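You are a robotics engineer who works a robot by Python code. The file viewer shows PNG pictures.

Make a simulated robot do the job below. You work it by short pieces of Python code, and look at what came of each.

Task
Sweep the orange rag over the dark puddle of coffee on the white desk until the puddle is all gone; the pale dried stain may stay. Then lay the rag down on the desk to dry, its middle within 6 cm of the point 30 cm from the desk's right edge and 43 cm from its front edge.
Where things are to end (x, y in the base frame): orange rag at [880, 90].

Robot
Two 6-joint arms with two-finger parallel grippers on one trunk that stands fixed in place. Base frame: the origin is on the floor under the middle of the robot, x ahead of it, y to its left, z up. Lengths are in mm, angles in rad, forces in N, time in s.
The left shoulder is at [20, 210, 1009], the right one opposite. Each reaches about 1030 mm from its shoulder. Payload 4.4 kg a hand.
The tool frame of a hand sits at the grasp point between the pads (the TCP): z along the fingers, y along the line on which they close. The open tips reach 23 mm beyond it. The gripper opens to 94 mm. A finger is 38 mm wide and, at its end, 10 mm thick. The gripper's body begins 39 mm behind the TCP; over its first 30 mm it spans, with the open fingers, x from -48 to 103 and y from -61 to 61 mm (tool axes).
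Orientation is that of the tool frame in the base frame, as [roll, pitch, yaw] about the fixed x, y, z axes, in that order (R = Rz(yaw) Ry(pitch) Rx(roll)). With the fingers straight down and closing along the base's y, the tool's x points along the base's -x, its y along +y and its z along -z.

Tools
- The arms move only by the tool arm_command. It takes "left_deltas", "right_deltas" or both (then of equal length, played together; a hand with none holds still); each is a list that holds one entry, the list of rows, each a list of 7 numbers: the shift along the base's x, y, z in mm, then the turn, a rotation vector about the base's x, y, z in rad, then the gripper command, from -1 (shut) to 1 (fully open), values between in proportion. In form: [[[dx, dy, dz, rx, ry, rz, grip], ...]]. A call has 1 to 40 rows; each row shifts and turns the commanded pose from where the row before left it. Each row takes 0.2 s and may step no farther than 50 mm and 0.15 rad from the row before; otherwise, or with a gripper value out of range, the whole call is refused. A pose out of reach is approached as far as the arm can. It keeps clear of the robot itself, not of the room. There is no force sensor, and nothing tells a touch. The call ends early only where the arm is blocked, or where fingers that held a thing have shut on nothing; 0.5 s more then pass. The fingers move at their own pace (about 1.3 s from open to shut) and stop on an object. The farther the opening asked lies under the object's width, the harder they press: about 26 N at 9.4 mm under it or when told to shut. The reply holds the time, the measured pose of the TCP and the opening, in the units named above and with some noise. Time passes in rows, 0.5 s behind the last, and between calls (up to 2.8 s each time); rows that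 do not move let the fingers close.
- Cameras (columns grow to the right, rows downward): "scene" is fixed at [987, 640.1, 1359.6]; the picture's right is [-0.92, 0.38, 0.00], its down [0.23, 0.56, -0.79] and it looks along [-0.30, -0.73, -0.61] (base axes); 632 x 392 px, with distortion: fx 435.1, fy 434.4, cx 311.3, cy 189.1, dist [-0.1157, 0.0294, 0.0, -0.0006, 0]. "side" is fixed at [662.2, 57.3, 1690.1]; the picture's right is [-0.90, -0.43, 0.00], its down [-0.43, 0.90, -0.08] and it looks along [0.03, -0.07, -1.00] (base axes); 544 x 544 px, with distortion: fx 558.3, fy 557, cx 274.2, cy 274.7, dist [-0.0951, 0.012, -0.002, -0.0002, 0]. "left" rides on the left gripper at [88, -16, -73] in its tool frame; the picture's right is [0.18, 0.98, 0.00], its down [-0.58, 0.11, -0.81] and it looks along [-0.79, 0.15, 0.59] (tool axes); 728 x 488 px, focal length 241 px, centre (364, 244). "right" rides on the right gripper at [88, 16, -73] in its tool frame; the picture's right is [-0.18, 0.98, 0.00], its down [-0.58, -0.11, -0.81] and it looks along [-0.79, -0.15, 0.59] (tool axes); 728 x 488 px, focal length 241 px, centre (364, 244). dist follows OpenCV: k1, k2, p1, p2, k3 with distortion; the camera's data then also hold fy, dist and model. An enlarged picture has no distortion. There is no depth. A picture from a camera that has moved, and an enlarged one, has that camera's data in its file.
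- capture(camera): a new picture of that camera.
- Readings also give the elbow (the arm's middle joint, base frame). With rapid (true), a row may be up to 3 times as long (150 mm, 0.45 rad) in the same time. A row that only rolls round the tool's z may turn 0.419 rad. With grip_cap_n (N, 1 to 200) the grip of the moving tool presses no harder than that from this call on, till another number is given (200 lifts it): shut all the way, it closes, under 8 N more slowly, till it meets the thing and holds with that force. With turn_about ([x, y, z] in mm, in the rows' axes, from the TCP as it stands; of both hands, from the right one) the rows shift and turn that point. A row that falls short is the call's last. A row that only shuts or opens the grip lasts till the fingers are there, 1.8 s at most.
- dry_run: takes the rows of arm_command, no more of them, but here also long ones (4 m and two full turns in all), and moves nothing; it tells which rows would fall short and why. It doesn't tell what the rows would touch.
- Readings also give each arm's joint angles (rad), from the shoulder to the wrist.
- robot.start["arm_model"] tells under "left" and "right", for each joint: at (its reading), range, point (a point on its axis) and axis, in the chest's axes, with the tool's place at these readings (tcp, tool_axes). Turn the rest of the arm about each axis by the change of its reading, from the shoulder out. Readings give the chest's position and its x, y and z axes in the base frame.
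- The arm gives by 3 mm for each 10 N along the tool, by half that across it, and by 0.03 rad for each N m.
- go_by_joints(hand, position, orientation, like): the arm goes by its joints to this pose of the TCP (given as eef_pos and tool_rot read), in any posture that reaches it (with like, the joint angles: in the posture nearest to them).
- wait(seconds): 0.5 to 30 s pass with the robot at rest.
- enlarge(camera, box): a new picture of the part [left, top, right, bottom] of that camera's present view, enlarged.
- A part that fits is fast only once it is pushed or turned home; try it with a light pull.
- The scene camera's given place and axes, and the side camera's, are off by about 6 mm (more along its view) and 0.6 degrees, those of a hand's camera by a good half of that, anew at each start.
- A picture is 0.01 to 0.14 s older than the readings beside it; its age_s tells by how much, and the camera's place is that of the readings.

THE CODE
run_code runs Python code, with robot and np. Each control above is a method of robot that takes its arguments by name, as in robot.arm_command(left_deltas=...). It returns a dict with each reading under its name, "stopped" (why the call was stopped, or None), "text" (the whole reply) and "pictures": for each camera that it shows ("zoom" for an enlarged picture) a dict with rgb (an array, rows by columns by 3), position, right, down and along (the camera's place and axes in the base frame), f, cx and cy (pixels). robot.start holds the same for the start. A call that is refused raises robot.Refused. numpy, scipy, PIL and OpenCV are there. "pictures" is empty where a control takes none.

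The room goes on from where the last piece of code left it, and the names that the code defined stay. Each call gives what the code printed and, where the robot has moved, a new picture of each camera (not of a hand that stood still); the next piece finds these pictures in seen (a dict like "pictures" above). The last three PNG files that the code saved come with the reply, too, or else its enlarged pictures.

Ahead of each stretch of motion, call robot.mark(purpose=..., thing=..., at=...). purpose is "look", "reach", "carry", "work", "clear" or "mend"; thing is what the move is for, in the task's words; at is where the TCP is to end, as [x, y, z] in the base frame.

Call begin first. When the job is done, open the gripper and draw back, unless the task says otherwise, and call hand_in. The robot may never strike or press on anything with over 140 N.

Request:
begin()

```text
The code runs in /workdir/runs/start0.
clock: 0.0
left_eef_pos: [664.2, 302.7, 1044.6]
left_tool_rot: [-3.141, 0.002, 3.141]
left_gripper_width: 93.8
left_joint angles: [-0.079, 0.579, 0.0, 1.543, -0.398, 1.082, 0.279]
left_elbow: [309.8, 313.5, 1362.5]
right_eef_pos: [559.9, -223.0, 982.5]
right_tool_rot: [-3.141, -0.001, 3.141]
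right_gripper_width: 93.9
right_joint angles: [-0.188, 0.482, 0.0, 2.007, -0.497, 0.784, 0.565]
right_elbow: [267.8, -300.2, 1399.4]
chest position: [0.0, 0.4, 1009.2]
chest axes: [[1.0, 0.0, 0.0], [0.0, 1.0, 0.0], [0.0, 0.0, 1.0]]
at 0 s; pictures: scene, right, left, side
```

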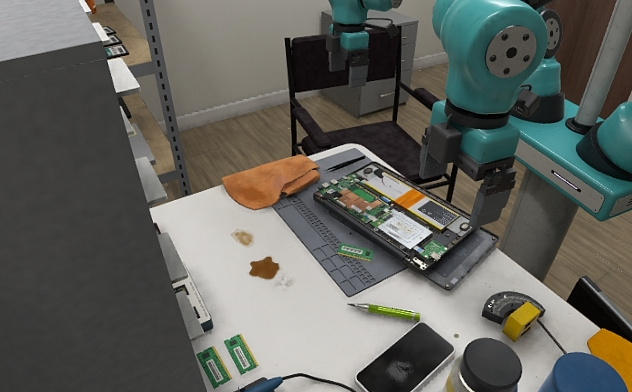

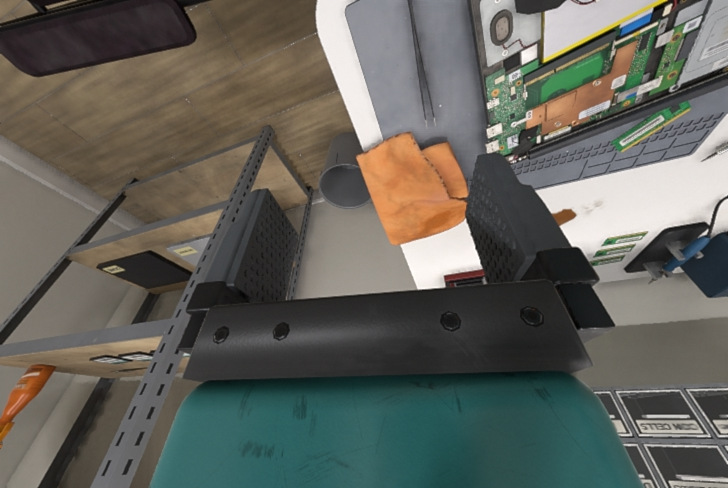

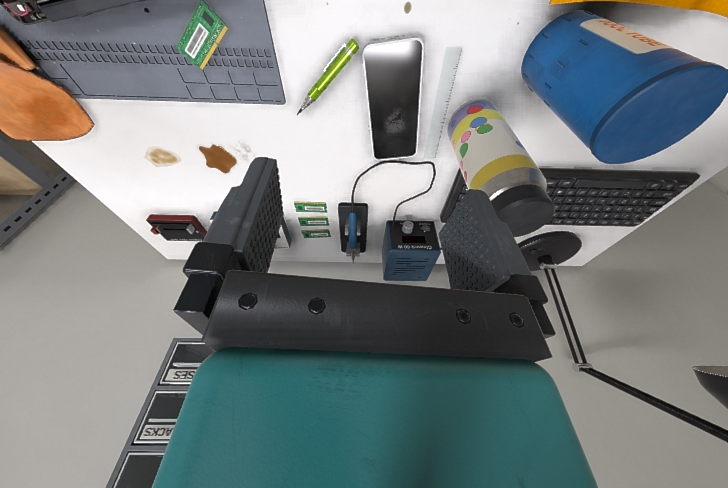

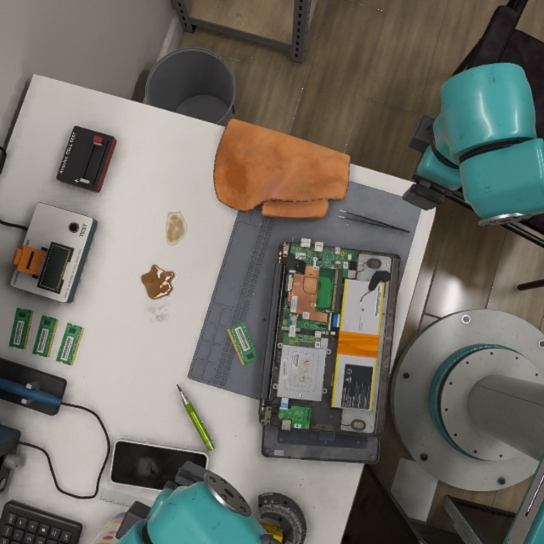

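```python
import numpy as np, cv2
from PIL import Image
print(robot.start.keys())
print(robot.start['text'])
for k,v in robot.start['pictures'].items():
    print(k,{a:(b if a!='rgb' else b.shape) for a,b in v.items()})
print(robot.start['arm_model'])
z1=robot.enlarge(camera='side',box=[195,95,375,245])
z2=robot.enlarge(camera='scene',box=[205,135,345,225])
z3=robot.enlarge(camera='right',box=[330,110,500,260])
for z in (z1,z2,z3):
    print({a:(b if a!='rgb' else b.shape) for a,b in z['pictures']['zoom'].items()})
```

```text
dict_keys(['stopped', 'text', 'clock', 'left_eef_pos', 'left_tool_rot', 'left_gripper_width', 'left_joint angles', 'left_elbow', 'right_eef_pos', 'right_tool_rot', 'right_gripper_width', 'right_joint angles', 'right_elbow', 'chest position', 'chest axes', 'pictures', 'arm_model'])
clock: 0.0
left_eef_pos: [664.2, 302.7, 1044.6]
left_tool_rot: [-3.141, 0.002, 3.141]
left_gripper_width: 93.8
left_joint angles: [-0.079, 0.579, 0.0, 1.543, -0.398, 1.082, 0.279]
left_elbow: [309.8, 313.5, 1362.5]
right_eef_pos: [559.9, -223.0, 982.5]
right_tool_rot: [-3.141, -0.001, 3.141]
right_gripper_width: 93.9
right_joint angles: [-0.188, 0.482, 0.0, 2.007, -0.497, 0.784, 0.565]
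right_elbow: [267.8, -300.2, 1399.4]
chest position: [0.0, 0.4, 1009.2]
chest axes: [[1.0, 0.0, 0.0], [0.0, 1.0, 0.0], [0.0, 0.0, 1.0]]
scene {'position': array([ 987. ,  640.1, 1359.6]), 'right': array([-0.9233,  0.384 ,  0.    ]), 'down': array([ 0.2347,  0.5642, -0.7916]), 'along': array([-0.304 , -0.7309, -0.6111]), 'f': 435.1, 'cx': 311.3, 'cy': 189.1, 'fy': 434.4, 'dist': array([-0.1157,  0.0294,  0.    , -0.0006,  0.    ]), 'model': 'radial', 'age_s': 0.08, 'rgb': (392, 632, 3)}
right {'position': array([ 472.1, -205.5, 1056.5]), 'right': array([1.832e-01, 9.830e-01, 1.000e-04]), 'down': array([ 0.582 , -0.1086,  0.8059]), 'along': array([ 0.7923, -0.1476, -0.592 ]), 'f': 241.2, 'cx': 364.0, 'cy': 244.0, 'age_s': 0.023, 'rgb': (488, 728, 3)}
left {'position': array([ 577.1,  287.2, 1118.5]), 'right': array([-1.840e-01,  9.829e-01, -6.000e-04]), 'down': array([0.5797, 0.1091, 0.8075]), 'along': array([ 0.7938,  0.1483, -0.5898]), 'f': 241.2, 'cx': 364.0, 'cy': 244.0, 'age_s': 0.038, 'rgb': (488, 728, 3)}
side {'position': array([ 662.2,   57.3, 1690.1]), 'right': array([-0.9036, -0.4283,  0.    ]), 'down': array([-0.4269,  0.9007, -0.081 ]), 'along': array([ 0.0347, -0.0732, -0.9967]), 'f': 558.3, 'cx': 274.2, 'cy': 274.7, 'fy': 557.0, 'dist': array([-0.0951,  0.012 , -0.002 , -0.0002,  0.    ]), 'model': 'radial', 'age_s': 0.093, 'rgb': (544, 544, 3)}
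{'left': {'at': [-0.07854, 0.57962, 0.0, 1.54374, -0.39776, 1.08123, 0.27855], 'range': [[-2.25147, 2.25147], [-1.46608, 2.05949], [0.0, 0.0], [0.03491, 2.56563], [-2.86234, 2.86234], [-2.00713, 2.00713], [-3.00197, 3.00197]], 'point': [[20.0, 148.4, -167.7], [20.0, 209.6, 0.0], [96.6, 244.2, 112.3], [309.6, 314.6, 354.2], [431.6, 296.2, 331.8], [664.7, 303.0, 213.4], [664.7, 303.0, 143.4]], 'axis': [[0.0, 0.3429, 0.9394], [0.0785, 0.9365, -0.3418], [0.0, 0.0, 0.0], [0.0785, 0.9365, -0.3418], [-0.8485, 0.2428, 0.4702], [0.2751, 0.9614, 0.0], [0.0, 0.0, 1.0]], 'slides': [False, False, False, False, False, False, False], 'tcp': [664.7, 303.0, 36.4], 'tool_axes': [[-1.0, 0.0001, 0.0], [0.0001, 1.0, 0.0], [0.0, 0.0, -1.0]]}, 'right': {'at': [-0.18797, 0.48171, 0.0, 2.00748, -0.49672, 0.78418, 0.56584], 'range': [[-2.25147, 2.25147], [-1.46608, 2.05949], [0.0, 0.0], [0.03491, 2.56563], [-2.86234, 2.86234], [-2.00713, 2.00713], [-3.00197, 3.00197]], 'point': [[20.0, -148.4, -167.7], [20.0, -209.6, 0.0], [83.9, -240.8, 120.9], [268.5, -300.8, 387.6], [371.2, -258.7, 329.2], [559.3, -222.8, 151.0], [559.4, -222.8, 81.0]], 'axis': [[0.0, 0.3429, -0.9394], [-0.1869, 0.9228, 0.3369], [0.0, 0.0, 0.0], [-0.1869, 0.9228, 0.3369], [0.5964, 0.3791, -0.7076], [-0.5363, 0.844, 0.0001], [0.0003, 0.0004, -1.0]], 'slides': [False, False, False, False, False, False, False], 'tcp': [559.4, -222.7, -26.0], 'tool_axes': [[-1.0, -0.0002, -0.0003], [-0.0002, 1.0, 0.0004], [0.0003, 0.0004, -1.0]]}}
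{'position': array([ 662.2,   57.3, 1690.1]), 'right': array([-0.9036, -0.4283,  0.    ]), 'down': array([-0.4269,  0.9007, -0.081 ]), 'along': array([ 0.0347, -0.0732, -0.9967]), 'f': 1668.5, 'cx': 239.1, 'cy': 588.5, 'age_s': 0.093, 'rgb': (544, 544, 3)}
{'position': array([ 987. ,  640.1, 1359.6]), 'right': array([-0.9233,  0.384 ,  0.    ]), 'down': array([ 0.2347,  0.5642, -0.7916]), 'along': array([-0.304 , -0.7309, -0.6111]), 'f': 1864.6, 'cx': 473.2, 'cy': 234.2, 'age_s': 0.08, 'rgb': (389, 632, 3)}
{'position': array([ 472.1, -205.5, 1056.5]), 'right': array([1.832e-01, 9.830e-01, 1.000e-04]), 'down': array([ 0.582 , -0.1086,  0.8059]), 'along': array([ 0.7923, -0.1476, -0.592 ]), 'f': 784.7, 'cx': 198.1, 'cy': 435.9, 'age_s': 0.023, 'rgb': (488, 728, 3)}
at 0 s; pictures: 002_zoom.png, 003_zoom.png, 004_zoom.png
```

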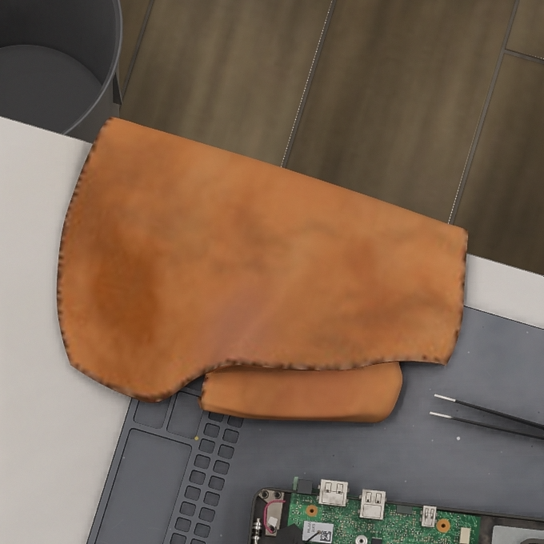

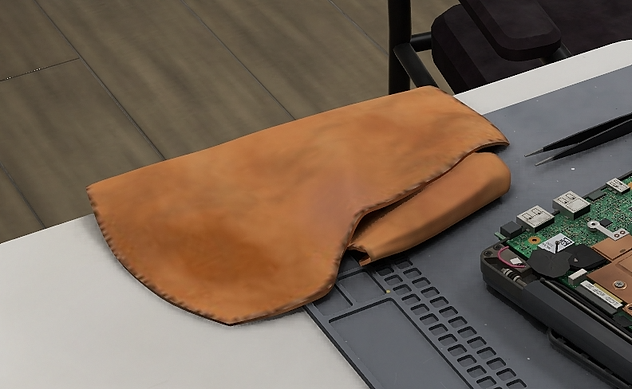

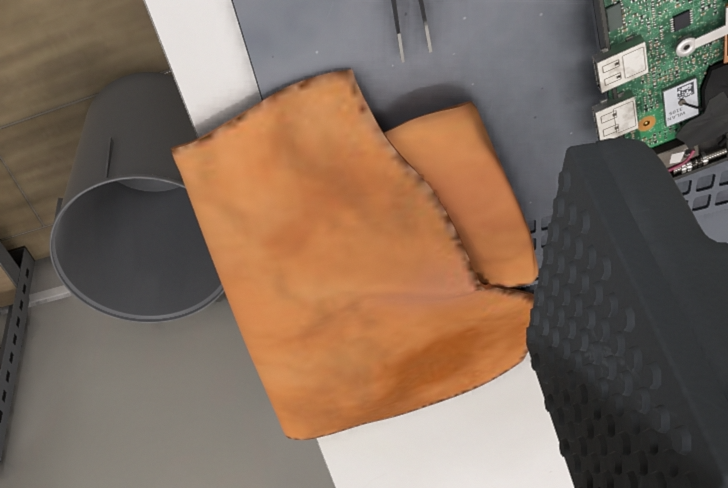

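```python
P0=robot.start['pictures']
Zs=z1['pictures']['zoom'];Zc=z2['pictures']['zoom'];Zr=z3['pictures']['zoom']
def ray(c,uv):
    f=c['f'];fy=c.get('fy',f)
    if 'dist' in c:
        K=np.array([[f,0,c['cx']],[0,fy,c['cy']],[0,0,1]])
        x,y=cv2.undistortPoints(np.array([[uv]],float),K,np.array(c['dist'],float))[0,0]
    else:
        x=(uv[0]-c['cx'])/f;y=(uv[1]-c['cy'])/fy
    d=x*np.array(c['right'])+y*np.array(c['down'])+np.array(c['along'])
    return np.array(c['position'],float),d/np.linalg.norm(d)
def onz(c,uv,z):
    o,d=ray(c,uv);return o+d*(z-o[2])/d[2]
def tri(*obs):
    A=np.zeros((3,3));b=np.zeros(3);R=[]
    for c,uv in obs:
        o,d=ray(c,uv);M=np.eye(3)-np.outer(d,d);A+=M;b+=M@o;R.append((o,M))
    p=np.linalg.solve(A,b)
    return p.round(1),[round(float(np.linalg.norm(M@(p-o))),1) for o,M in R]
def proj(c,P):
    P=np.atleast_2d(np.array(P,float))-np.array(c['position'])
    x=P@c['right']/(P@c['along']);y=P@c['down']/(P@c['along'])
    if 'dist' in c:
        k1,k2,p1,p2,k3=c['dist'];r2=x*x+y*y;s=1+k1*r2+k2*r2**2+k3*r2**3
        x,y=x*s+2*p1*x*y+p2*(r2+2*x*x),y*s+p1*(r2+2*y*y)+2*p2*x*y
    return np.stack([x*c['f']+c['cx'],y*c.get('fy',c['f'])+c['cy']],-1)
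def ortho(c,z,xr,yr,s=2):
    # rows: x decreasing downwards; cols: y decreasing to the right
    xs=np.arange(xr[1],xr[0],-1/s);ys=np.arange(yr[1],yr[0],-1/s)
    X,Y=np.meshgrid(xs,ys,indexing='ij')
    uv=proj(c,np.stack([X.ravel(),Y.ravel(),np.full(X.size,z)],-1)).astype(np.float32)
    im=cv2.remap(c['rgb'],uv[:,0].reshape(X.shape),uv[:,1].reshape(X.shape),cv2.INTER_CUBIC)
    im=np.ascontiguousarray(im)
    for x in range(int(np.ceil(xr[0]/50))*50,int(xr[1])+1,50):
        r=int((xr[1]-x)*s);cv2.line(im,(0,r),(im.shape[1],r),(0,200,255),1);cv2.putText(im,str(x),(2,r-2),0,0.4,(255,0,0),1)
    for y in range(int(np.ceil(yr[0]/50))*50,int(yr[1])+1,50):
        q=int((yr[1]-y)*s);cv2.line(im,(q,0),(q,im.shape[0]),(0,200,255),1);cv2.putText(im,str(y),(q+2,12),0,0.4,(255,0,0),1)
    return im
print('tweezer tips',tri((Zs,(435,397)),(Zc,(525,156)),(Zr,(403,61))),tri((Zs,(430,413)),(Zc,(537,165)),(Zr,(430,52))))
print('speck',tri((Zs,(458,438)),(Zc,(579,165))), tri((Zs,(196,438)),(Zc,(388,291))))
print('corner far right',tri((Zs,(110,118)),(Zc,(87,188)),(Zr,(289,437))))
print('corner near right',tri((Zs,(467,230)),(Zc,(432,86)),(Zr,(173,150))))
print('corner near left',tri((Zs,(447,363)),(Zc,(508,143)),(Zr,(352,70))))
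print('roll end',tri((Zs,(203,408)),(Zc,(369,257))))
print('hem kink',tri((Zs,(225,362)),(Zc,(362,213)),(Zr,(475,282))))
print('corner far left',tri((Zs,(72,365)),(Zc,(229,324))))
print('pen tip',tri((P0['side'],(178,384)),(P0['scene'],(347,304)),(P0['left'],(297,114))))
print('mat corner',tri((P0['side'],(188,378)),(P0['scene'],(348,297)),(P0['left'],(285,104))))
print('puddle',tri((P0['side'],(157,282)),(P0['scene'],(264,268)),(P0['left'],(218,158))))
z4=robot.enlarge(camera='side',box=[100,195,240,335])
z5=robot.enlarge(camera='scene',box=[210,215,330,300])
z6=robot.enlarge(camera='left',box=[0,10,280,200])
```

```text
tweezer tips (array([ 638. , -153.1,  753.6]), [5.5, 12.9, 7.9]) (array([ 636.1, -142.9,  753.6]), [6.3, 13.8, 8.0])
speck (array([ 609.5, -138.8,  743.8]), [10.8, 10.8]) (array([746.8, -76. , 742.2]), [8.8, 8.8])
corner far right (array([ 873. , -219.5,  756.5]), [6.6, 14.0, 7.9])
corner near right (array([ 659.9, -248.6,  751.6]), [7.5, 16.5, 9.3])
corner near left (array([ 639.8, -173.3,  750.7]), [6.6, 13.2, 7.5])
roll end (array([750.2, -91.9, 754.1]), [8.0, 8.0])
hem kink (array([ 749.2, -118.2,  769.2]), [7.5, 13.7, 6.5])
corner far left (array([830.1, -84.5, 740.4]), [8.4, 8.4])
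pen tip (array([759.2, 226.9, 755.2]), [4.5, 11.1, 7.3])
mat corner (array([749.3, 210.9, 751.8]), [4.0, 11.5, 8.2])
puddle (array([864.1,  88.7, 750.5]), [6.2, 11.3, 5.7])
at 0 s; pictures: 005_zoom.png, 006_zoom.png, 007_zoom.png
```

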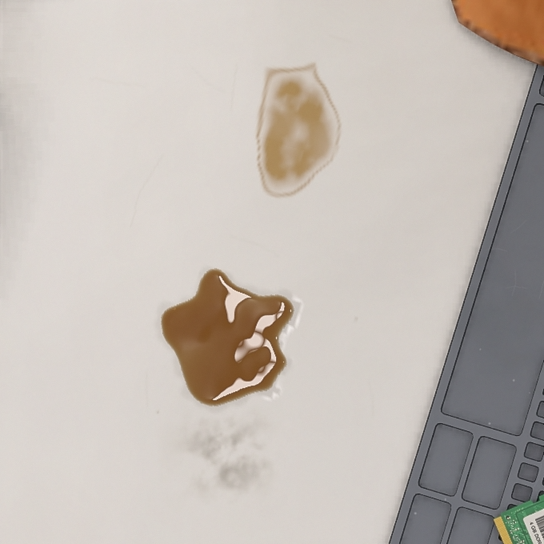

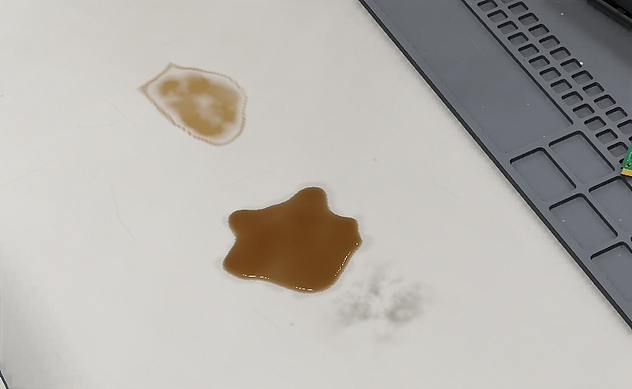

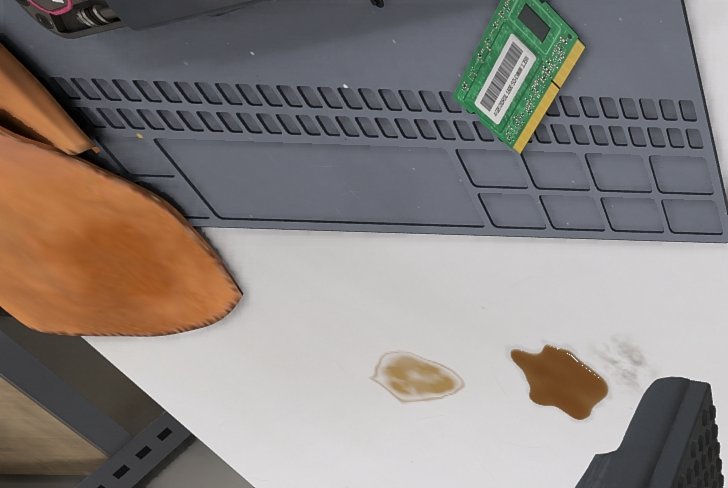

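```python
Z4=z4['pictures']['zoom'];Z5=z5['pictures']['zoom'];Z6=z6['pictures']['zoom']
za=robot.enlarge(camera='side',box=[170,290,300,420])['pictures']['zoom']
zb=robot.enlarge(camera='scene',box=[300,230,440,325])['pictures']['zoom']
zc=robot.enlarge(camera='right',box=[520,70,728,280])['pictures']['zoom']
```

```text
at 0 s; pictures: 008_zoom.png, 009_zoom.png, 010_zoom.png
```

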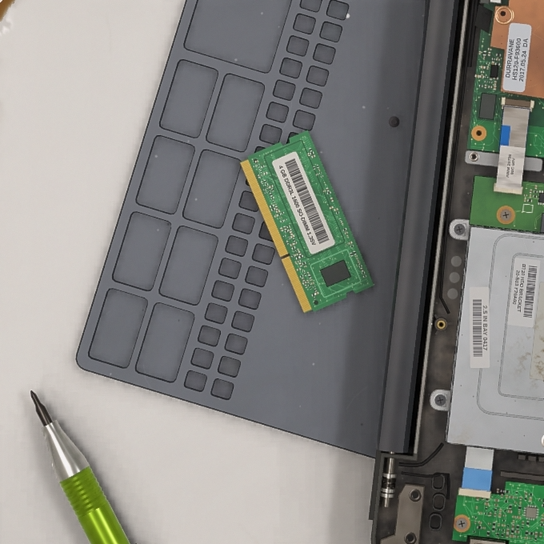

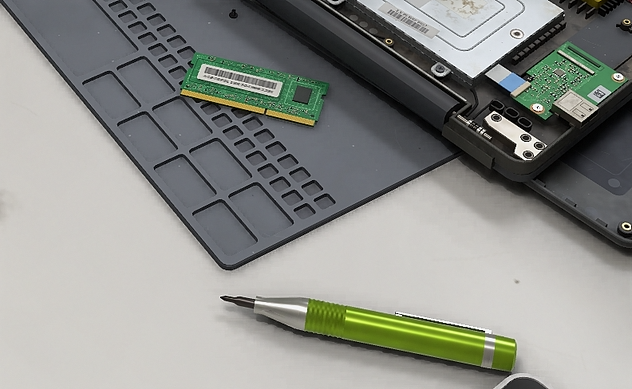

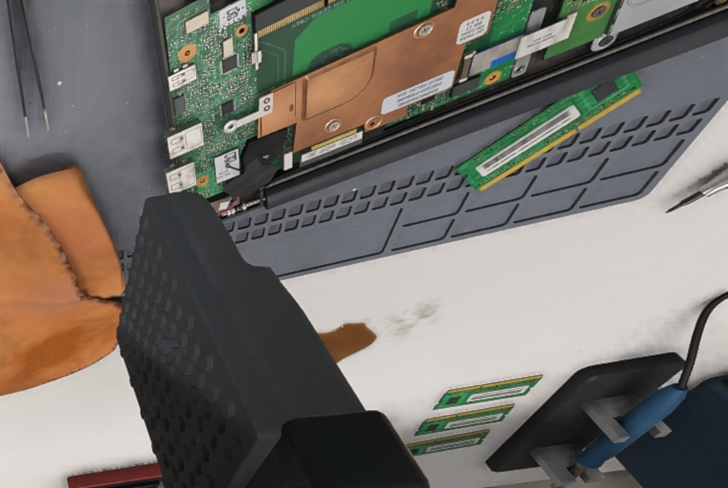

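```python
zd=robot.enlarge(camera='side',box=[0,280,110,390])['pictures']['zoom']
ze=robot.enlarge(camera='scene',box=[170,315,290,392])['pictures']['zoom']
zf=robot.enlarge(camera='left',box=[260,180,380,260])['pictures']['zoom']
```

```text
at 0 s; pictures: 011_zoom.png, 012_zoom.png, 013_zoom.png
```

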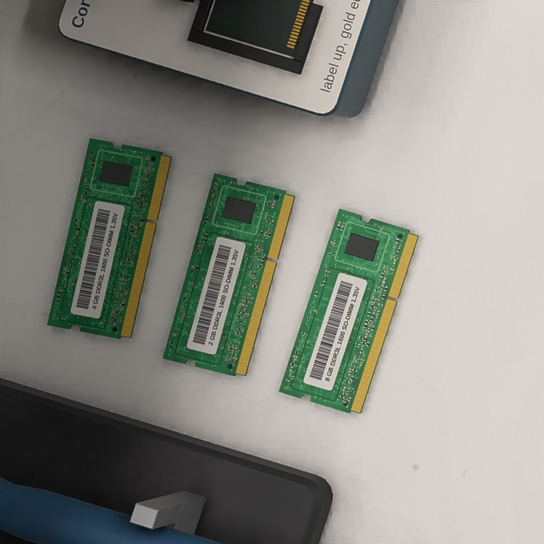

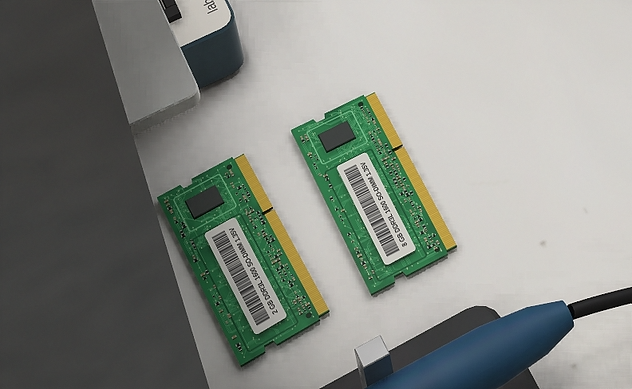

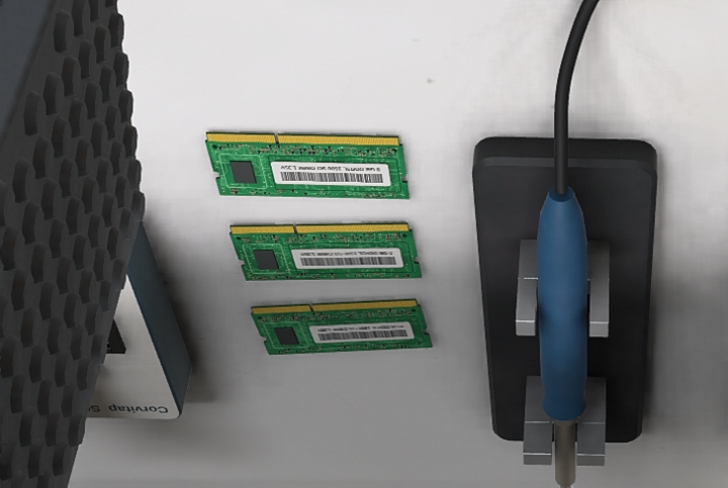

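```python
zg=robot.enlarge(camera='scene',box=[290,10,420,100])['pictures']['zoom']
zh=robot.enlarge(camera='scene',box=[380,100,590,240])['pictures']['zoom']
zi=robot.enlarge(camera='side',box=[380,100,510,230])['pictures']['zoom']
```

```text
at 0 s; pictures: 014_zoom.png, 015_zoom.png, 016_zoom.png
```

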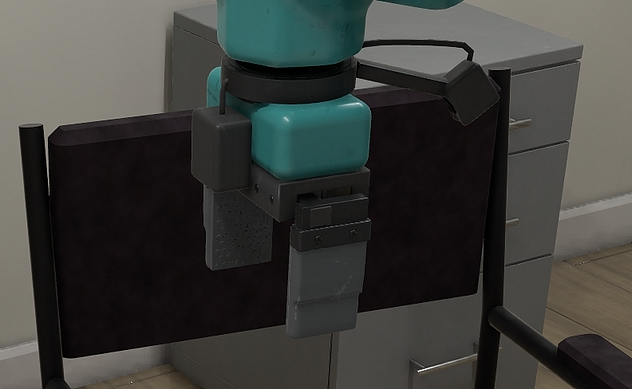

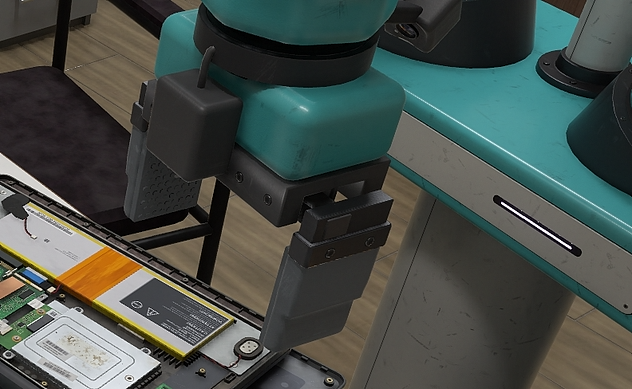

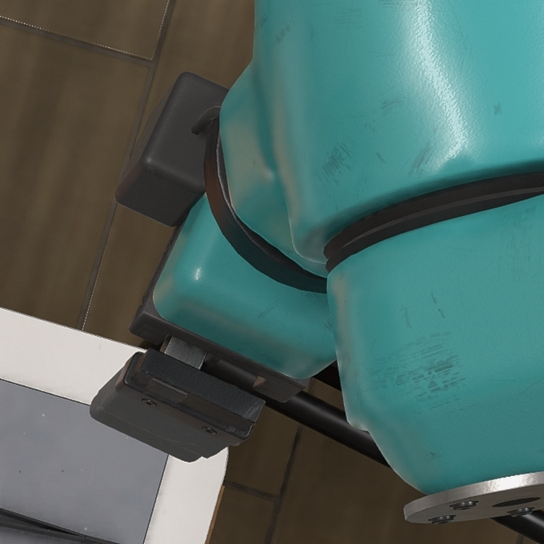

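```python
from scipy.optimize import least_squares
from scipy.spatial.transform import Rotation as Rot
S,C,Rr,L='side','scene','right','left'
pts={
'tw1':[(S,Zs,(435,397)),(C,Zc,(525,156)),(Rr,Zr,(403,61))],
'tw2':[(S,Zs,(430,413)),(C,Zc,(537,165)),(Rr,Zr,(430,52))],
'sp1':[(S,Zs,(458,438)),(C,Zc,(579,165)),(Rr,zc,(59,83))],
'sp2':[(S,Zs,(196,438)),(C,Zc,(388,291)),(L,Z6,(140,135))],
'pen':[(S,za,(31,391)),(C,zb,(220,297)),(Rr,zc,(666,212)),(L,P0['left'],(297,114))],
'ram1':[(S,za,(240,162)),(C,zb,(180,94)),(Rr,zc,(481,191)),(L,Z6,(520,152))],
'ram2':[(S,za,(304,313)),(C,zb,(314,126)),(Rr,zc,(641,92)),(L,Z6,(585,46))],
'r8a':[(S,zd,(422,235)),(C,ze,(375,93)),(L,zf,(206,133)),(Rr,zc,(447,391))],
'r8b':[(S,zd,(362,413)),(C,ze,(457,246)),(L,zf,(399,138)),(Rr,zc,(543,375))],
'r8c':[(S,zd,(279,391)),(C,ze,(371,293)),(L,zf,(410,198))],
'r8d':[(S,zd,(339,208)),(C,ze,(291,130)),(L,zf,(220,195))],
'r2a':[(S,zd,(294,195)),(C,ze,(243,154)),(L,zf,(230,226))],
'r2b':[(S,zd,(245,376)),(C,ze,(329,311)),(L,zf,(409,225))],
'dot':[(S,zd,(416,467)),(C,ze,(543,242)),(L,zf,(430,80))],
'st1':[(S,Z4,(266,69)),(C,Z5,(139,89)),(L,Z6,(371,377))],
'st2':[(S,Z4,(315,64)),(C,Z5,(171,63)),(L,Z6,(384,352))],
'pud':[(S,Z4,(225,337)),(C,Z5,(292,244)),(L,Z6,(562,381))],
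'c1':[(S,Zs,(467,230)),(C,Zc,(432,86)),(Rr,Zr,(173,150))],
'c2':[(S,Zs,(447,363)),(C,Zc,(508,143)),(Rr,Zr,(352,70))],
'c3':[(S,Zs,(72,365)),(C,Zc,(229,324)),(L,Z6,(242,294))],
'c4':[(S,Zs,(203,408)),(C,Zc,(369,257)),(L,Z6,(95,148))],
}
known=[(C,zg,(322,333),[559.9,-166,959.5]),(C,zg,(242,266),[559.9,-270,959.5]),(C,zh,(306,341),[664.2,359.7,1021.6]),(C,zh,(164,214),[664.2,255.7,1021.6]),(S,zi,(141,440),[559.9,-166,959.5])]
names=[S,C,Rr,L]
def adj(c,p):
    A=np.array([c['right'],c['down'],c['along']],float).T
    A2=A@Rot.from_rotvec(p[3:6]).as_matrix()
    d=dict(c);d['position']=np.array(c['position'])+A@p[:3];d['right'],d['down'],d['along']=A2.T
    return d
def BA(pts,known):
    keys=list(pts)
    x0=np.concatenate([np.zeros(24)]+[tri(*[(c,uv) for n,c,uv in pts[k]])[0] for k in keys])
    def res(x):
        r=[]
        for i,n in enumerate(names):
            s=1 if i<2 else 0.55
            r+=list(x[6*i:6*i+3]/(np.array([4,4,7])*s))+list(x[6*i+3:6*i+6]/(0.008*s))
        for j,k in enumerate(keys):
            X=x[24+3*j:27+3*j]
            for n,c,uv in pts[k]:
                i=names.index(n);cc=adj(c,x[6*i:6*i+6])
                r+=list((proj(cc,X)[0]-uv)/1.5)
        for n,c,uv,X in known:
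            i=names.index(n);r+=list((proj(adj(c,x[6*i:6*i+6]),X)[0]-uv)/6)
        return np.array(r)
    s=least_squares(res,x0,loss='soft_l1',x_scale='jac')
    cov=np.linalg.inv(s.jac.T@s.jac)
    off={n:s.x[6*i:6*i+6] for i,n in enumerate(names)}
    for n in names:print(n,off[n].round(4))
    for j,k in enumerate(keys):
        X=s.x[24+3*j:27+3*j]
        print(k,X.round(1),np.sqrt(np.diag(cov)[24+3*j:27+3*j]).round(1),[np.round(np.linalg.norm(proj(adj(c,off[n]),X)[0]-uv),1).item() for n,c,uv in pts[k]])
    for n,c,uv,X in known:print((proj(adj(c,off[n]),X)[0]-uv).round(1))
    return off
off=BA(pts,known)
A=lambda n,c:adj(c,off[n])
Image.fromarray(ortho(A(S,P0['side']),750,(430,1100),(-300,350),1.4)).save('o1.png')
Image.fromarray(ortho(A(S,Zs),760,(580,900),(-280,-30),3)).save('o2.png')
```

```text
side [ 3.8410e-01 -2.1499e+00  6.2910e-01  6.0000e-04 -1.4000e-03 -2.5000e-03]
scene [-6.7359e+00 -3.1949e+00  3.4172e+00  8.4000e-03 -1.2900e-02 -4.0000e-04]
right [-1.4042e+00 -8.8920e-01  4.3526e+00  0.0000e+00 -1.8000e-03  7.0000e-04]
left [ 7.0610e-01 -6.6400e-02 -2.3059e+00  2.2000e-03 -3.7000e-03 -3.1000e-03]
tw1 [ 644.1 -159.4  758.9] [1.8 2.  2.6] [1.5, 1.2, 0.1]
tw2 [ 642.2 -149.3  759. ] [1.8 2.  2.5] [0.2, 0.7, 0.5]
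sp1 [ 620.5 -144.2  756.2] [1.8 2.  2.6] [2.4, 3.6, 0.7]
sp2 [755.8 -80.1 755.1] [1.9 2.1 2.7] [0.4, 0.3, 0.4]
pen [763.8 220.7 758.7] [2.  1.9 2.4] [0.4, 0.9, 1.0, 1.1]
ram1 [728.5 103.1 756.5] [1.8 1.8 2.3] [0.5, 0.9, 1.0, 0.3]
ram2 [679.1 146.1 756.7] [1.8 1.8 2.2] [0.4, 0.6, 0.3, 0.6]
r8a [947.3 206.9 753.2] [2.5 2.1 2.7] [2.6, 0.5, 1.9, 1.2]
r8b [937.2 272.  753.6] [2.6 2.2 2.7] [1.1, 0.4, 1.1, 0.4]
r8c [966.7 277.6 754. ] [2.7 2.2 2.8] [0.7, 0.5, 0.9]
r8d [977.3 210.7 754.1] [2.7 2.1 2.8] [0.3, 0.6, 0.4]
r2a [994.1 213.5 753.7] [2.7 2.2 2.8] [0.4, 0.2, 0.3]
r2b [980.4 278.2 754.1] [2.7 2.3 2.8] [0.3, 0.2, 0.3]
dot [911.  280.6 752.2] [2.5 2.2 2.7] [0.7, 0.4, 0.7]
st1 [905.8 -33.  751.2] [2.4 2.3 3.2] [3.2, 0.4, 38.0]
st2 [888.4 -43.6 749.8] [2.3 2.1 4.4] [0.4, 3.6, 25.1]
pud [869.5  82.4 750.6] [2.2 2.  2.7] [1.6, 1.1, 1.0]
c1 [ 667.3 -254.7  755.7] [1.9 2.5 2.9] [0.9, 4.4, 0.5]
c2 [ 645.8 -179.1  756.1] [1.8 2.2 2.7] [1.9, 1.8, 1.6]
c3 [838.5 -87.8 753.5] [2.1 2.2 2.9] [1.5, 0.7, 0.9]
c4 [760.3 -94.5 767.3] [1.9 2.1 2.7] [4.0, 1.4, 1.1]
[2.2 2.3]
[0.7 0.6]
[-4.5  0.8]
[-1.1  0.6]
[ 4.2 -6.4]
at 0 s; pictures: o1.png, o2.png
```

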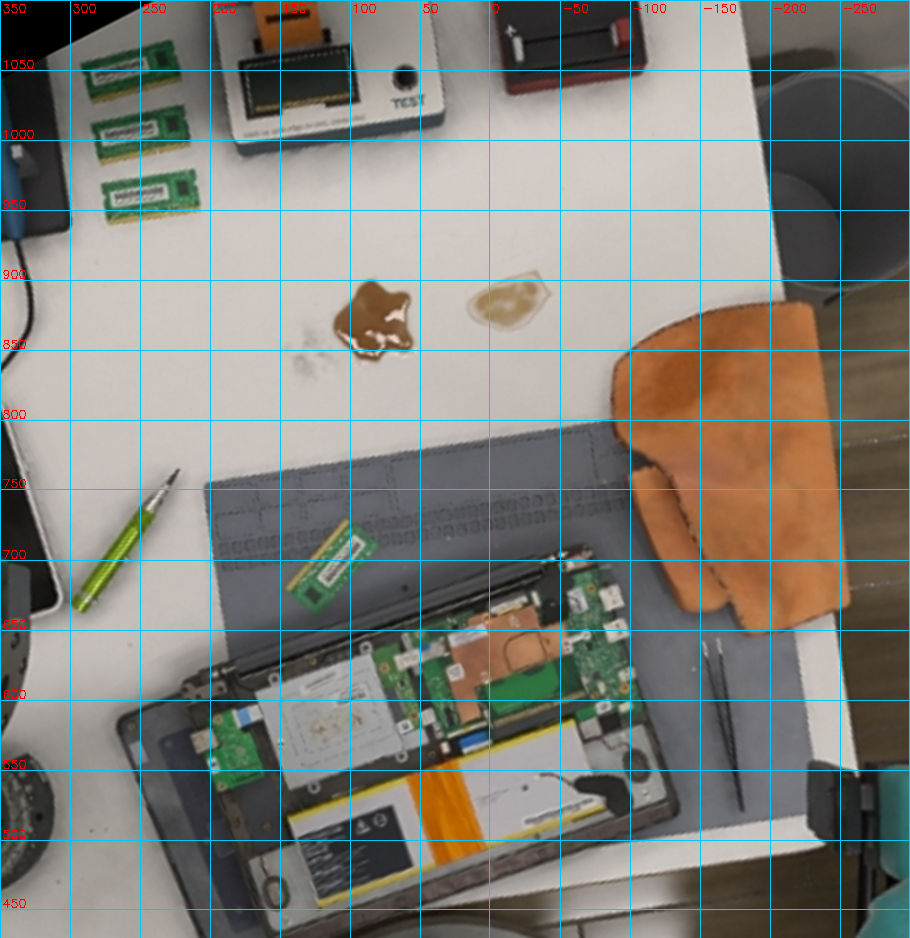

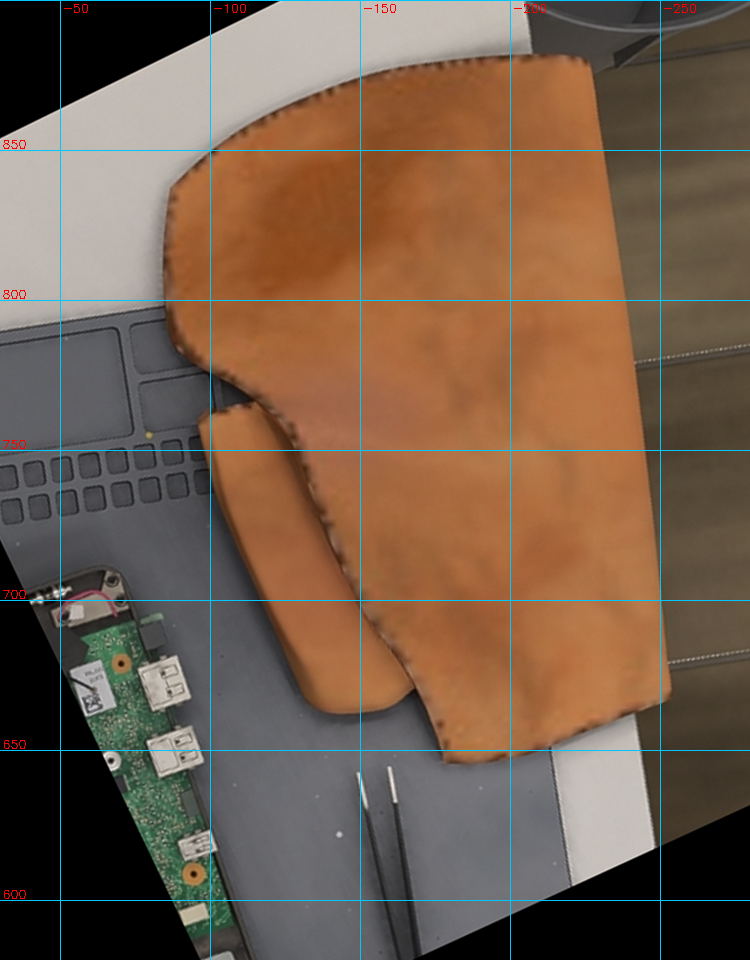

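```python
pts['st1']=[(S,Z4,(266,69)),(C,Z5,(139,89))]
pts['st2']=[(S,Z4,(315,64)),(C,Z5,(171,63)),(L,Z6,(371,377))]
off=BA(pts,known)
def samp(c,X,Y,z):
    uv=proj(c,np.stack([X.ravel(),Y.ravel(),np.full(X.size,z)],-1)).astype(np.float32)
    return cv2.remap(c['rgb'],uv[:,0].reshape(X.shape),uv[:,1].reshape(X.shape),cv2.INTER_LINEAR).astype(np.float32)
xs=np.arange(900,620,-1.);ys=np.arange(-60,-270,-1.)
X,Y=np.meshgrid(xs,ys,indexing='ij')
cams=[A(S,Zs),A(C,Zc),A(Rr,Zr)]
zs=np.arange(748,795,1.);sc=[]
for z in zs:
    F=[]
    for c in cams:
        g=np.log(samp(c,X,Y,z)+5)
        F.append(cv2.GaussianBlur(g,(0,0),1.2)-cv2.GaussianBlur(g,(0,0),5))
    G=lambda a:cv2.GaussianBlur(a.sum(-1),(0,0),8)
    sc.append(sum(G(F[i]*F[j])/np.sqrt(G(F[i]**2)*G(F[j]**2)+1e-12) for i,j in((0,1),(0,2),(1,2)))/3)
sc=np.array(sc);H=zs[sc.argmax(0)];Q=sc.max(0)
print('     ',*['%5d'%y for y in ys[30:195:15]])
for i in range(15,260,15):print('%5d'%xs[i],*['%5d'%H[i,j] if Q[i,j]>.5 else '    .' for j in range(30,195,15)])

R0=Rot.from_matrix(np.diag([-1.,1,-1]))
def ori(yaw,tilt,tdir):
    # yaw about z from the start orientation; fingers lean by tilt toward heading tdir (deg)
    t=np.radians(tdir);ax=np.array([np.sin(t),-np.cos(t),0])
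    return Rot.from_rotvec(ax*np.radians(tilt))*Rot.from_euler('z',yaw,degrees=True)*R0
st=robot.start
def cur(h,st):return np.array(st[h+'_eef_pos'],float),Rot.from_euler('xyz',st[h+'_tool_rot'])
def longrows(p,R,wps):
    rows=[]
    for q,Q_,g in wps:
        rows.append([*map(float,np.array(q)-p),*map(float,(Q_*R.inv()).as_rotvec()),g]);p=np.array(q,float);R=Q_
    return rows
p,R=cur('left',st)
print(ori(-78,10,-78).as_matrix().round(2))
r=robot.dry_run(left_deltas=[longrows(p,R,[([765,-160,860],ori(-78,10,-78),.7),([768,-175,782],ori(-78,10,-78),.7),([790,-170,850],ori(-78,12,-50),-1),([865,-50,820],ori(-40,22,-20),-1),([870,0,780],ori(0,20,0),-1),([870,150,780],ori(0,20,0),-1),([900,40,780],ori(0,20,0),-1)])])
print(r['text'])
p,R=cur('right',st)
r=robot.dry_run(right_deltas=[longrows(p,R,[([765,-175,860],ori(-78,0,-78),.7),([768,-175,782],ori(-78,0,-78),.7),([865,-50,820],ori(-70,30,20),-1),([870,0,780],ori(-70,30,20),-1),([870,130,780],ori(-70,30,20),-1),([895,110,780],ori(-70,30,20),-1)])])
print(r['text'])
```

```text
side [ 6.5600e-02 -1.6569e+00  8.5000e-01  1.5000e-03 -1.0000e-03 -3.0000e-03]
scene [-4.9982e+00 -3.2943e+00  3.8169e+00  8.4000e-03 -1.4900e-02  1.3000e-03]
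right [-1.7385e+00 -9.0630e-01  4.5411e+00 -3.0000e-04 -1.6000e-03  2.0000e-04]
left [ 2.9980e-01  2.9220e-01 -2.2883e+00  2.9000e-03 -3.8000e-03 -1.5000e-03]
tw1 [ 644.2 -159.7  758.8] [1.8 2.1 2.6] [1.5, 1.2, 0.2]
tw2 [ 642.4 -149.7  758.9] [1.8 2.1 2.5] [0.1, 0.7, 0.5]
sp1 [ 620.6 -144.5  756. ] [1.9 2.1 2.6] [2.4, 3.7, 0.6]
sp2 [755.7 -80.6 754.7] [1.9 2.1 2.7] [0.3, 0.2, 0.2]
pen [763.8 220.3 758.5] [2.  1.9 2.4] [0.4, 0.8, 1.0, 1.1]
ram1 [728.5 102.8 756.3] [1.8 1.8 2.3] [0.6, 0.8, 1.0, 0.5]
ram2 [679.1 145.8 756.4] [1.8 1.7 2.3] [0.2, 0.6, 0.3, 0.4]
r8a [947.2 206.6 753.2] [2.5 2.1 2.7] [2.4, 0.4, 1.7, 1.2]
r8b [937.1 271.7 753.6] [2.5 2.2 2.7] [1.1, 0.4, 1.2, 0.5]
r8c [966.6 277.2 754. ] [2.7 2.2 2.8] [0.7, 0.5, 0.8]
r8d [977.2 210.4 754.1] [2.7 2.2 2.8] [0.3, 0.4, 0.3]
r2a [993.9 213.2 753.7] [2.7 2.2 2.9] [0.6, 0.2, 0.5]
r2b [980.2 277.8 754.1] [2.7 2.3 2.8] [0.3, 0.2, 0.3]
dot [910.9 280.3 752.3] [2.5 2.2 2.7] [0.6, 0.3, 0.6]
st1 [906.4 -32.1 752.7] [2.3 2.1 2.9] [0.5, 0.5]
st2 [888.2 -43.7 752.3] [2.2 2.1 2.8] [0.4, 0.5, 0.2]
pud [869.4  82.  750.6] [2.2 2.  2.7] [1.9, 0.9, 1.1]
c1 [ 667.5 -255.1  755.7] [1.9 2.6 2.9] [0.9, 4.4, 0.5]
c2 [ 646.  -179.4  755.9] [1.8 2.3 2.7] [1.9, 1.7, 1.6]
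c3 [838.4 -88.3 753.2] [2.1 2.2 2.8] [1.1, 0.8, 0.3]
c4 [760.1 -95.1 766.7] [1.9 2.2 2.8] [3.2, 2.0, 1.2]
[1.9 1.9]
[0.5 0.4]
[-5.3  0.4]
[-1.9  0.2]
[ 4.5 -5.7]
        -90  -105  -120  -135  -150  -165  -180  -195  -210  -225  -240
  885     .     .     .   752   752   753   754   756     .   760     .
  870     .   753   752   752   752   753   754   756     .   760     .
  855     .   753   753   753   753     .     .     .     .   760   760
  840     .   753   753   755   756   761   763   764     .   760     .
  825     .     .   755   757   758   761   763   764   763   759   759
  810   753     .   756   757   758   760   761   761   761   759   759
  795   755   758   758   758   759   759   759   759   760   759   759
  780   756   761   763   763   760   760   760   761   762   760   759
  765     .     .   766   770   771     .   765   766   767   760   759
  750     .     .   770   771   772   773     .   770   769   760   759
  735     .   761   771   770   771   771   771   770   768     .   759
  720   760   760   760   771   771   770   767   767   768     .   759
  705     .   760   760   771   771   770   768   767   767     .   758
  690     .   760   759   758   770   768   767   766   764     .   757
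  675   778     .   758   758   766   765   765   764   763     .   756
  660   779   779   760   759     .   765   764     .   755   755     .
  645   779     .     .     .     .   760     .   756   755   753   751
[[-0.2   0.98  0.04]
 [ 0.96  0.21 -0.17]
 [-0.17  0.   -0.98]]
every row is in reach
every row is in reach
at 0 s; pictures: scene, side
```

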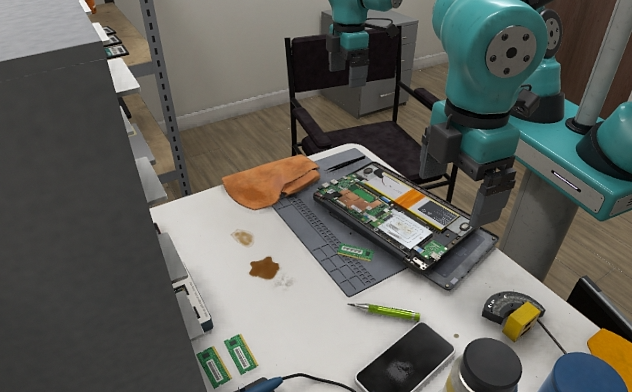

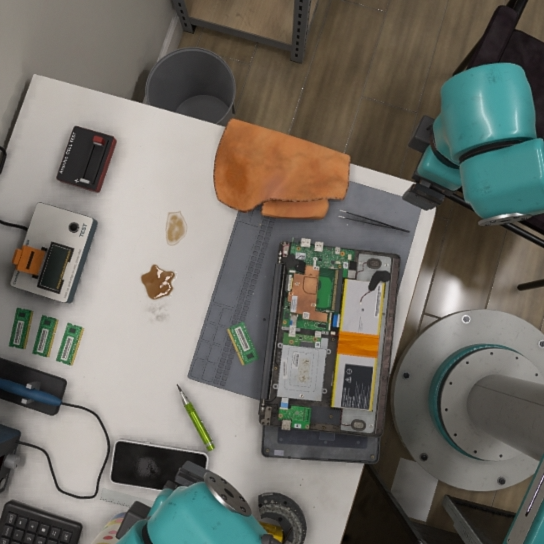

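```python
from scipy.interpolate import PchipInterpolator
def plan(p,R,g,wps,vmax=42,wmax=0.12,nmin=3):
    P=np.array([p]+[w[0] for w in wps],float)
    V=np.array([[0,0,0]]+[(w[1]*R.inv()).as_rotvec() for w in wps],float)
    Gs=np.array([g]+[w[2] for w in wps],float)
    d=np.maximum(np.linalg.norm(np.diff(P,axis=0),axis=1)/vmax,np.linalg.norm(np.diff(V,axis=0),axis=1)/wmax)+1e-3
    s=np.r_[0,np.cumsum(d)]
    f=PchipInterpolator(s,np.c_[P,V,Gs])
    n=max(nmin,int(np.ceil(s[-1]))+2)
    while True:
        w=np.minimum(1,np.minimum(np.arange(n)+.7,np.arange(n)[::-1]+.7)/2.5)
        u=np.r_[0,np.cumsum(w)]/w.sum()*s[-1]
        q=f(np.clip(u,0,s[-1]));Rs=Rot.from_rotvec(q[:,3:6])
        dp=np.diff(q[:,:3],axis=0);dr=(Rs[1:]*Rs[:-1].inv()).as_rotvec()
        if np.linalg.norm(dp,axis=1).max()<49 and np.linalg.norm(dr,axis=1).max()<.145:break
        n+=1
    return np.c_[dp,dr,np.clip(q[1:,6],-1,1)].tolist()
cmd={'p':cur('left',st)[0],'R':cur('left',st)[1],'g':1.0}
def go(wps,dry=False,cap=None,**k):
    global st
    rows=plan(cmd['p'],cmd['R'],cmd['g'],wps,**k)
    assert len(rows)<=40,len(rows)
    d=robot.dry_run(left_deltas=[rows])['text'];print(len(rows),'rows:',d)
    if dry or 'every row is in reach' not in d:return
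    kw={} if cap is None else {'grip_cap_n':cap}
    st=robot.arm_command(left_deltas=[rows],**kw)
    cmd.update(p=np.array(wps[-1][0],float),R=wps[-1][1],g=wps[-1][2])
    p,R=cur('left',st)
    print('stopped',st['stopped'],'t',st['clock'],'pos',p,'err',(p-cmd['p']).round(1),(R*cmd['R'].inv()).as_rotvec().round(3),'w',st['left_gripper_width'],st['left_joint angles'])
def reach(q,R):
    return robot.dry_run(left_deltas=[longrows(cmd['p'],cmd['R'],[(q,R,cmd['g'])])])['text']
for t in (3,6):print(t,reach([765,-172,781],ori(-78,t,-78))[:150])
for q in ([870,0,780],[895,60,780],[870,-50,830]):
    for t in (12,16,20):print(q,t,reach(q,ori(9,t,9))[:110])
Rg=ori(-78,7,-78)
robot.mark(purpose='reach',thing='orange rag',at=[765,-172,781])
go([([730,20,970],ori(-52,5,-78),.8),([763,-163,850],Rg,.7)])
```

```text
3 left hand would fall short: row 1 (row 1: the arm would meet the other arm; short by 6.0 mm and 0.017 rad; another posture of the arm reaches the last
6 every row is in reach
[870, 0, 780] 12 every row is in reach
[870, 0, 780] 16 every row is in reach
[870, 0, 780] 20 every row is in reach
[895, 60, 780] 12 left hand would fall short: row 1 (row 1: the arm is stretched; short by 11.0 mm and 0.0 rad; no clear posture
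[895, 60, 780] 16 every row is in reach
[895, 60, 780] 20 every row is in reach
[870, -50, 830] 12 left hand would fall short: row 1 (row 1: the arm is stretched; short by 12.0 mm and 0.0 rad; no clear posture
[870, -50, 830] 16 every row is in reach
[870, -50, 830] 20 every row is in reach
15 rows: every row is in reach
stopped None t 3.5 pos [ 762.6 -163.3  850.3] err [-0.4 -0.3  0.3] [0.007 0.001 0.005] w 78.8 [-0.513, 1.381, 0.0, 0.766, -0.246, 1.105, -0.724]
at 4 s; pictures: scene, left, side
```

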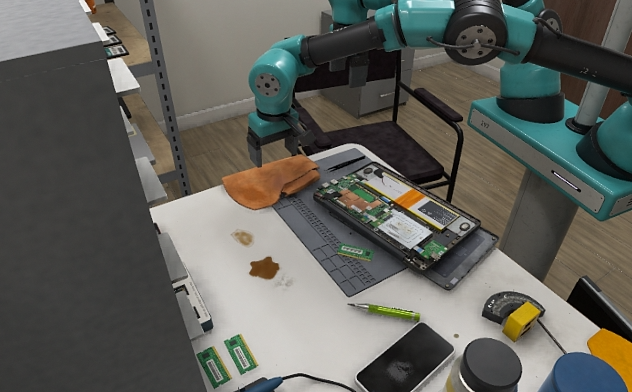

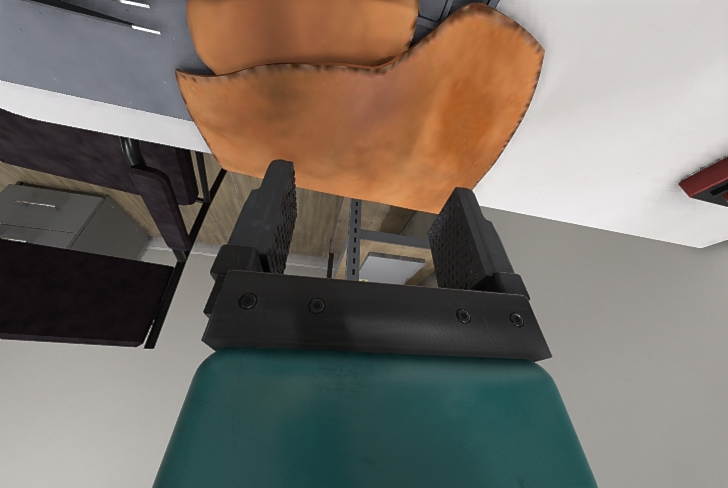

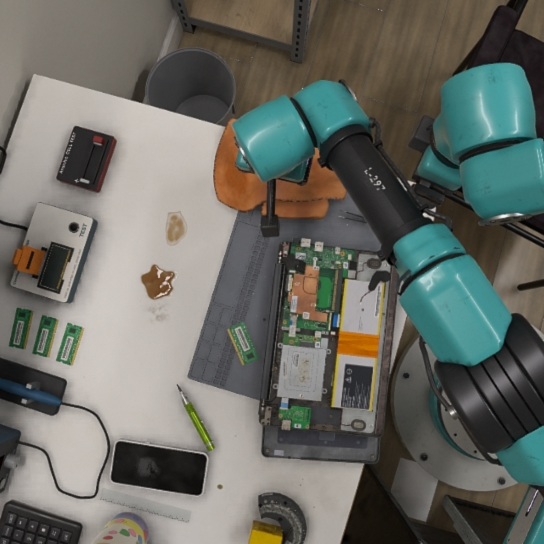

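```python
L1=seen['left']
zj=robot.enlarge(camera='left',box=[90,0,250,107])['pictures']['zoom']
zk=robot.enlarge(camera='left',box=[390,0,570,120])['pictures']['zoom']
zl=robot.enlarge(camera='scene',box=[215,110,345,200])['pictures']['zoom']
for X_ in ([644.2,-159.7,758.8],[642.4,-149.7,758.9],[646,-179.4,755.9]):print(proj(A(L,zj),X_))
for X_ in ([838.4,-88.3,753.2],[760.1,-95.1,766.7]):print(proj(A(L,zk),X_))
p,R=cur('left',st)
for s in(1,-1):print(proj(A(C,zl),p+R.apply([19,s*44.4,23])))
```

```text
[[298.86460787 109.64013833]]
[[248.0836158 -12.4100013]]
[[373.30621014 289.29376243]]
[[641.36073457 181.42717883]]
[[130.55348079 -39.61264998]]
[[236.67535316 248.34724315]]
[[383.64373935 194.15194002]]
at 4 s; pictures: 034_zoom.png, 035_zoom.png, 036_zoom.png
```

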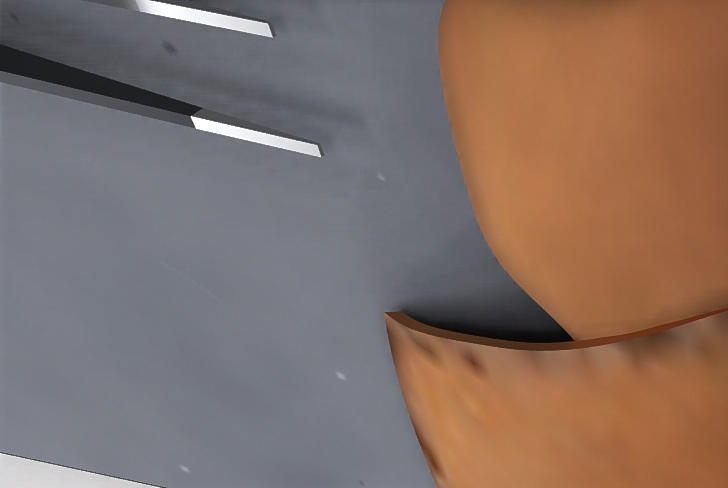

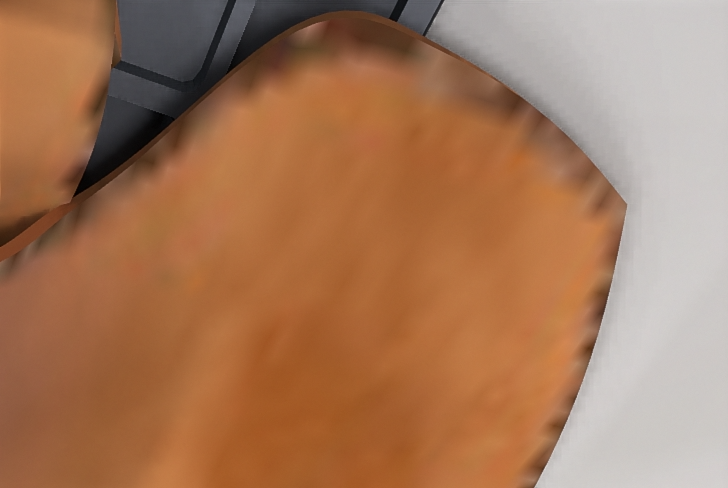

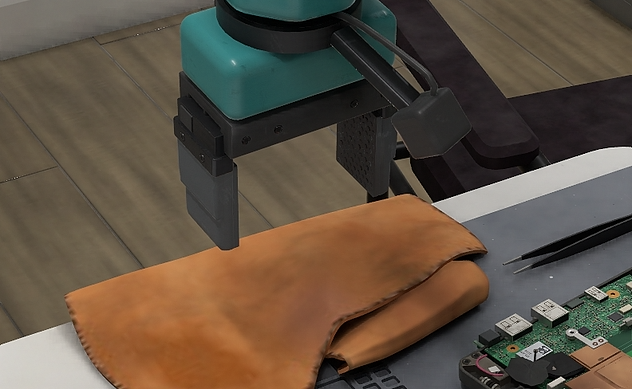

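```python
pts['tw1'].append((L,zj,(321,150)));pts['tw2'].append((L,zj,(271,30)));pts['c2'].append((L,zj,(386,314)));pts['c3'].append((L,zk,(627,206)))
known+=[(C,zl,(231,250),p+R.apply([19,44.4,23])),(C,zl,(380,197),p+R.apply([19,-44.4,23]))]
off=BA(pts,known)
```

```text
side [ 3.3650e-01 -1.9454e+00  5.1870e-01  2.5000e-03  5.0000e-04 -4.0000e-03]
scene [-3.3679e+00 -3.1449e+00  5.8051e+00  9.5000e-03 -1.6400e-02  1.9000e-03]
right [-4.3654e+00 -1.2777e+00  4.1978e+00 -2.0000e-04 -8.0000e-04 -5.0000e-04]
left [-9.806e-01 -7.137e-01 -3.456e+00  3.200e-03 -3.700e-03 -2.000e-03]
tw1 [ 643.5 -162.3  758.3] [1.  1.2 1.9] [2.2, 0.5, 0.8, 0.3]
tw2 [ 641.6 -152.   758.3] [0.9 1.1 1.9] [0.5, 1.1, 0.3, 0.1]
sp1 [ 619.7 -146.8  755.4] [1.2 1.3 2. ] [2.4, 3.8, 0.8]
sp2 [754.8 -82.6 754.3] [1.2 1.4 2. ] [0.5, 0.3, 0.3]
pen [762.7 218.7 758. ] [1.5 1.4 1.9] [0.4, 1.0, 1.0, 1.1]
ram1 [727.4 101.  755.8] [1.2 1.2 1.8] [0.5, 0.9, 0.9, 0.6]
ram2 [678.  144.  755.8] [1.1 1.1 1.8] [0.3, 0.5, 0.4, 0.4]
r8a [946.  205.  752.8] [2.  1.6 2.2] [2.4, 0.4, 1.8, 1.4]
r8b [935.9 270.1 753.2] [2.1 1.7 2.2] [1.1, 0.4, 1.3, 0.6]
r8c [965.4 275.7 753.6] [2.2 1.8 2.3] [0.6, 0.4, 0.7]
r8d [976.  208.8 753.7] [2.1 1.7 2.2] [0.3, 0.5, 0.3]
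r2a [992.8 211.6 753.4] [2.2 1.7 2.3] [0.6, 0.2, 0.5]
r2b [979.  276.3 753.8] [2.2 1.8 2.3] [0.4, 0.2, 0.4]
dot [909.7 278.7 751.9] [2.  1.7 2.2] [0.5, 0.3, 0.5]
st1 [905.4 -33.8 752.6] [1.7 1.6 2.2] [0.6, 0.6]
st2 [887.3 -45.4 752. ] [1.6 1.6 2.1] [0.3, 0.4, 0.3]
pud [868.4  80.4 750.2] [1.7 1.5 2.1] [2.1, 0.9, 1.1]
c1 [ 666.7 -257.4  755.3] [1.3 1.7 2.2] [0.9, 4.6, 0.5]
c2 [ 645.  -181.3  755.5] [1.  1.3 1.9] [2.3, 2.1, 0.5, 0.3]
c3 [837.4 -89.9 753.1] [1.5 1.4 1.8] [0.7, 1.1, 0.3, 0.1]
c4 [759.1 -97.1 766.3] [1.3 1.5 2.1] [2.9, 2.0, 1.2]
[1.6 2.8]
[0.2 1.3]
[-5.2  1.5]
[-2.3  0.9]
[ 0.1 -1.7]
[4.8 0.2]
[ 3.1 -1.2]
at 4 s; pictures: none, as the robot has not moved
```

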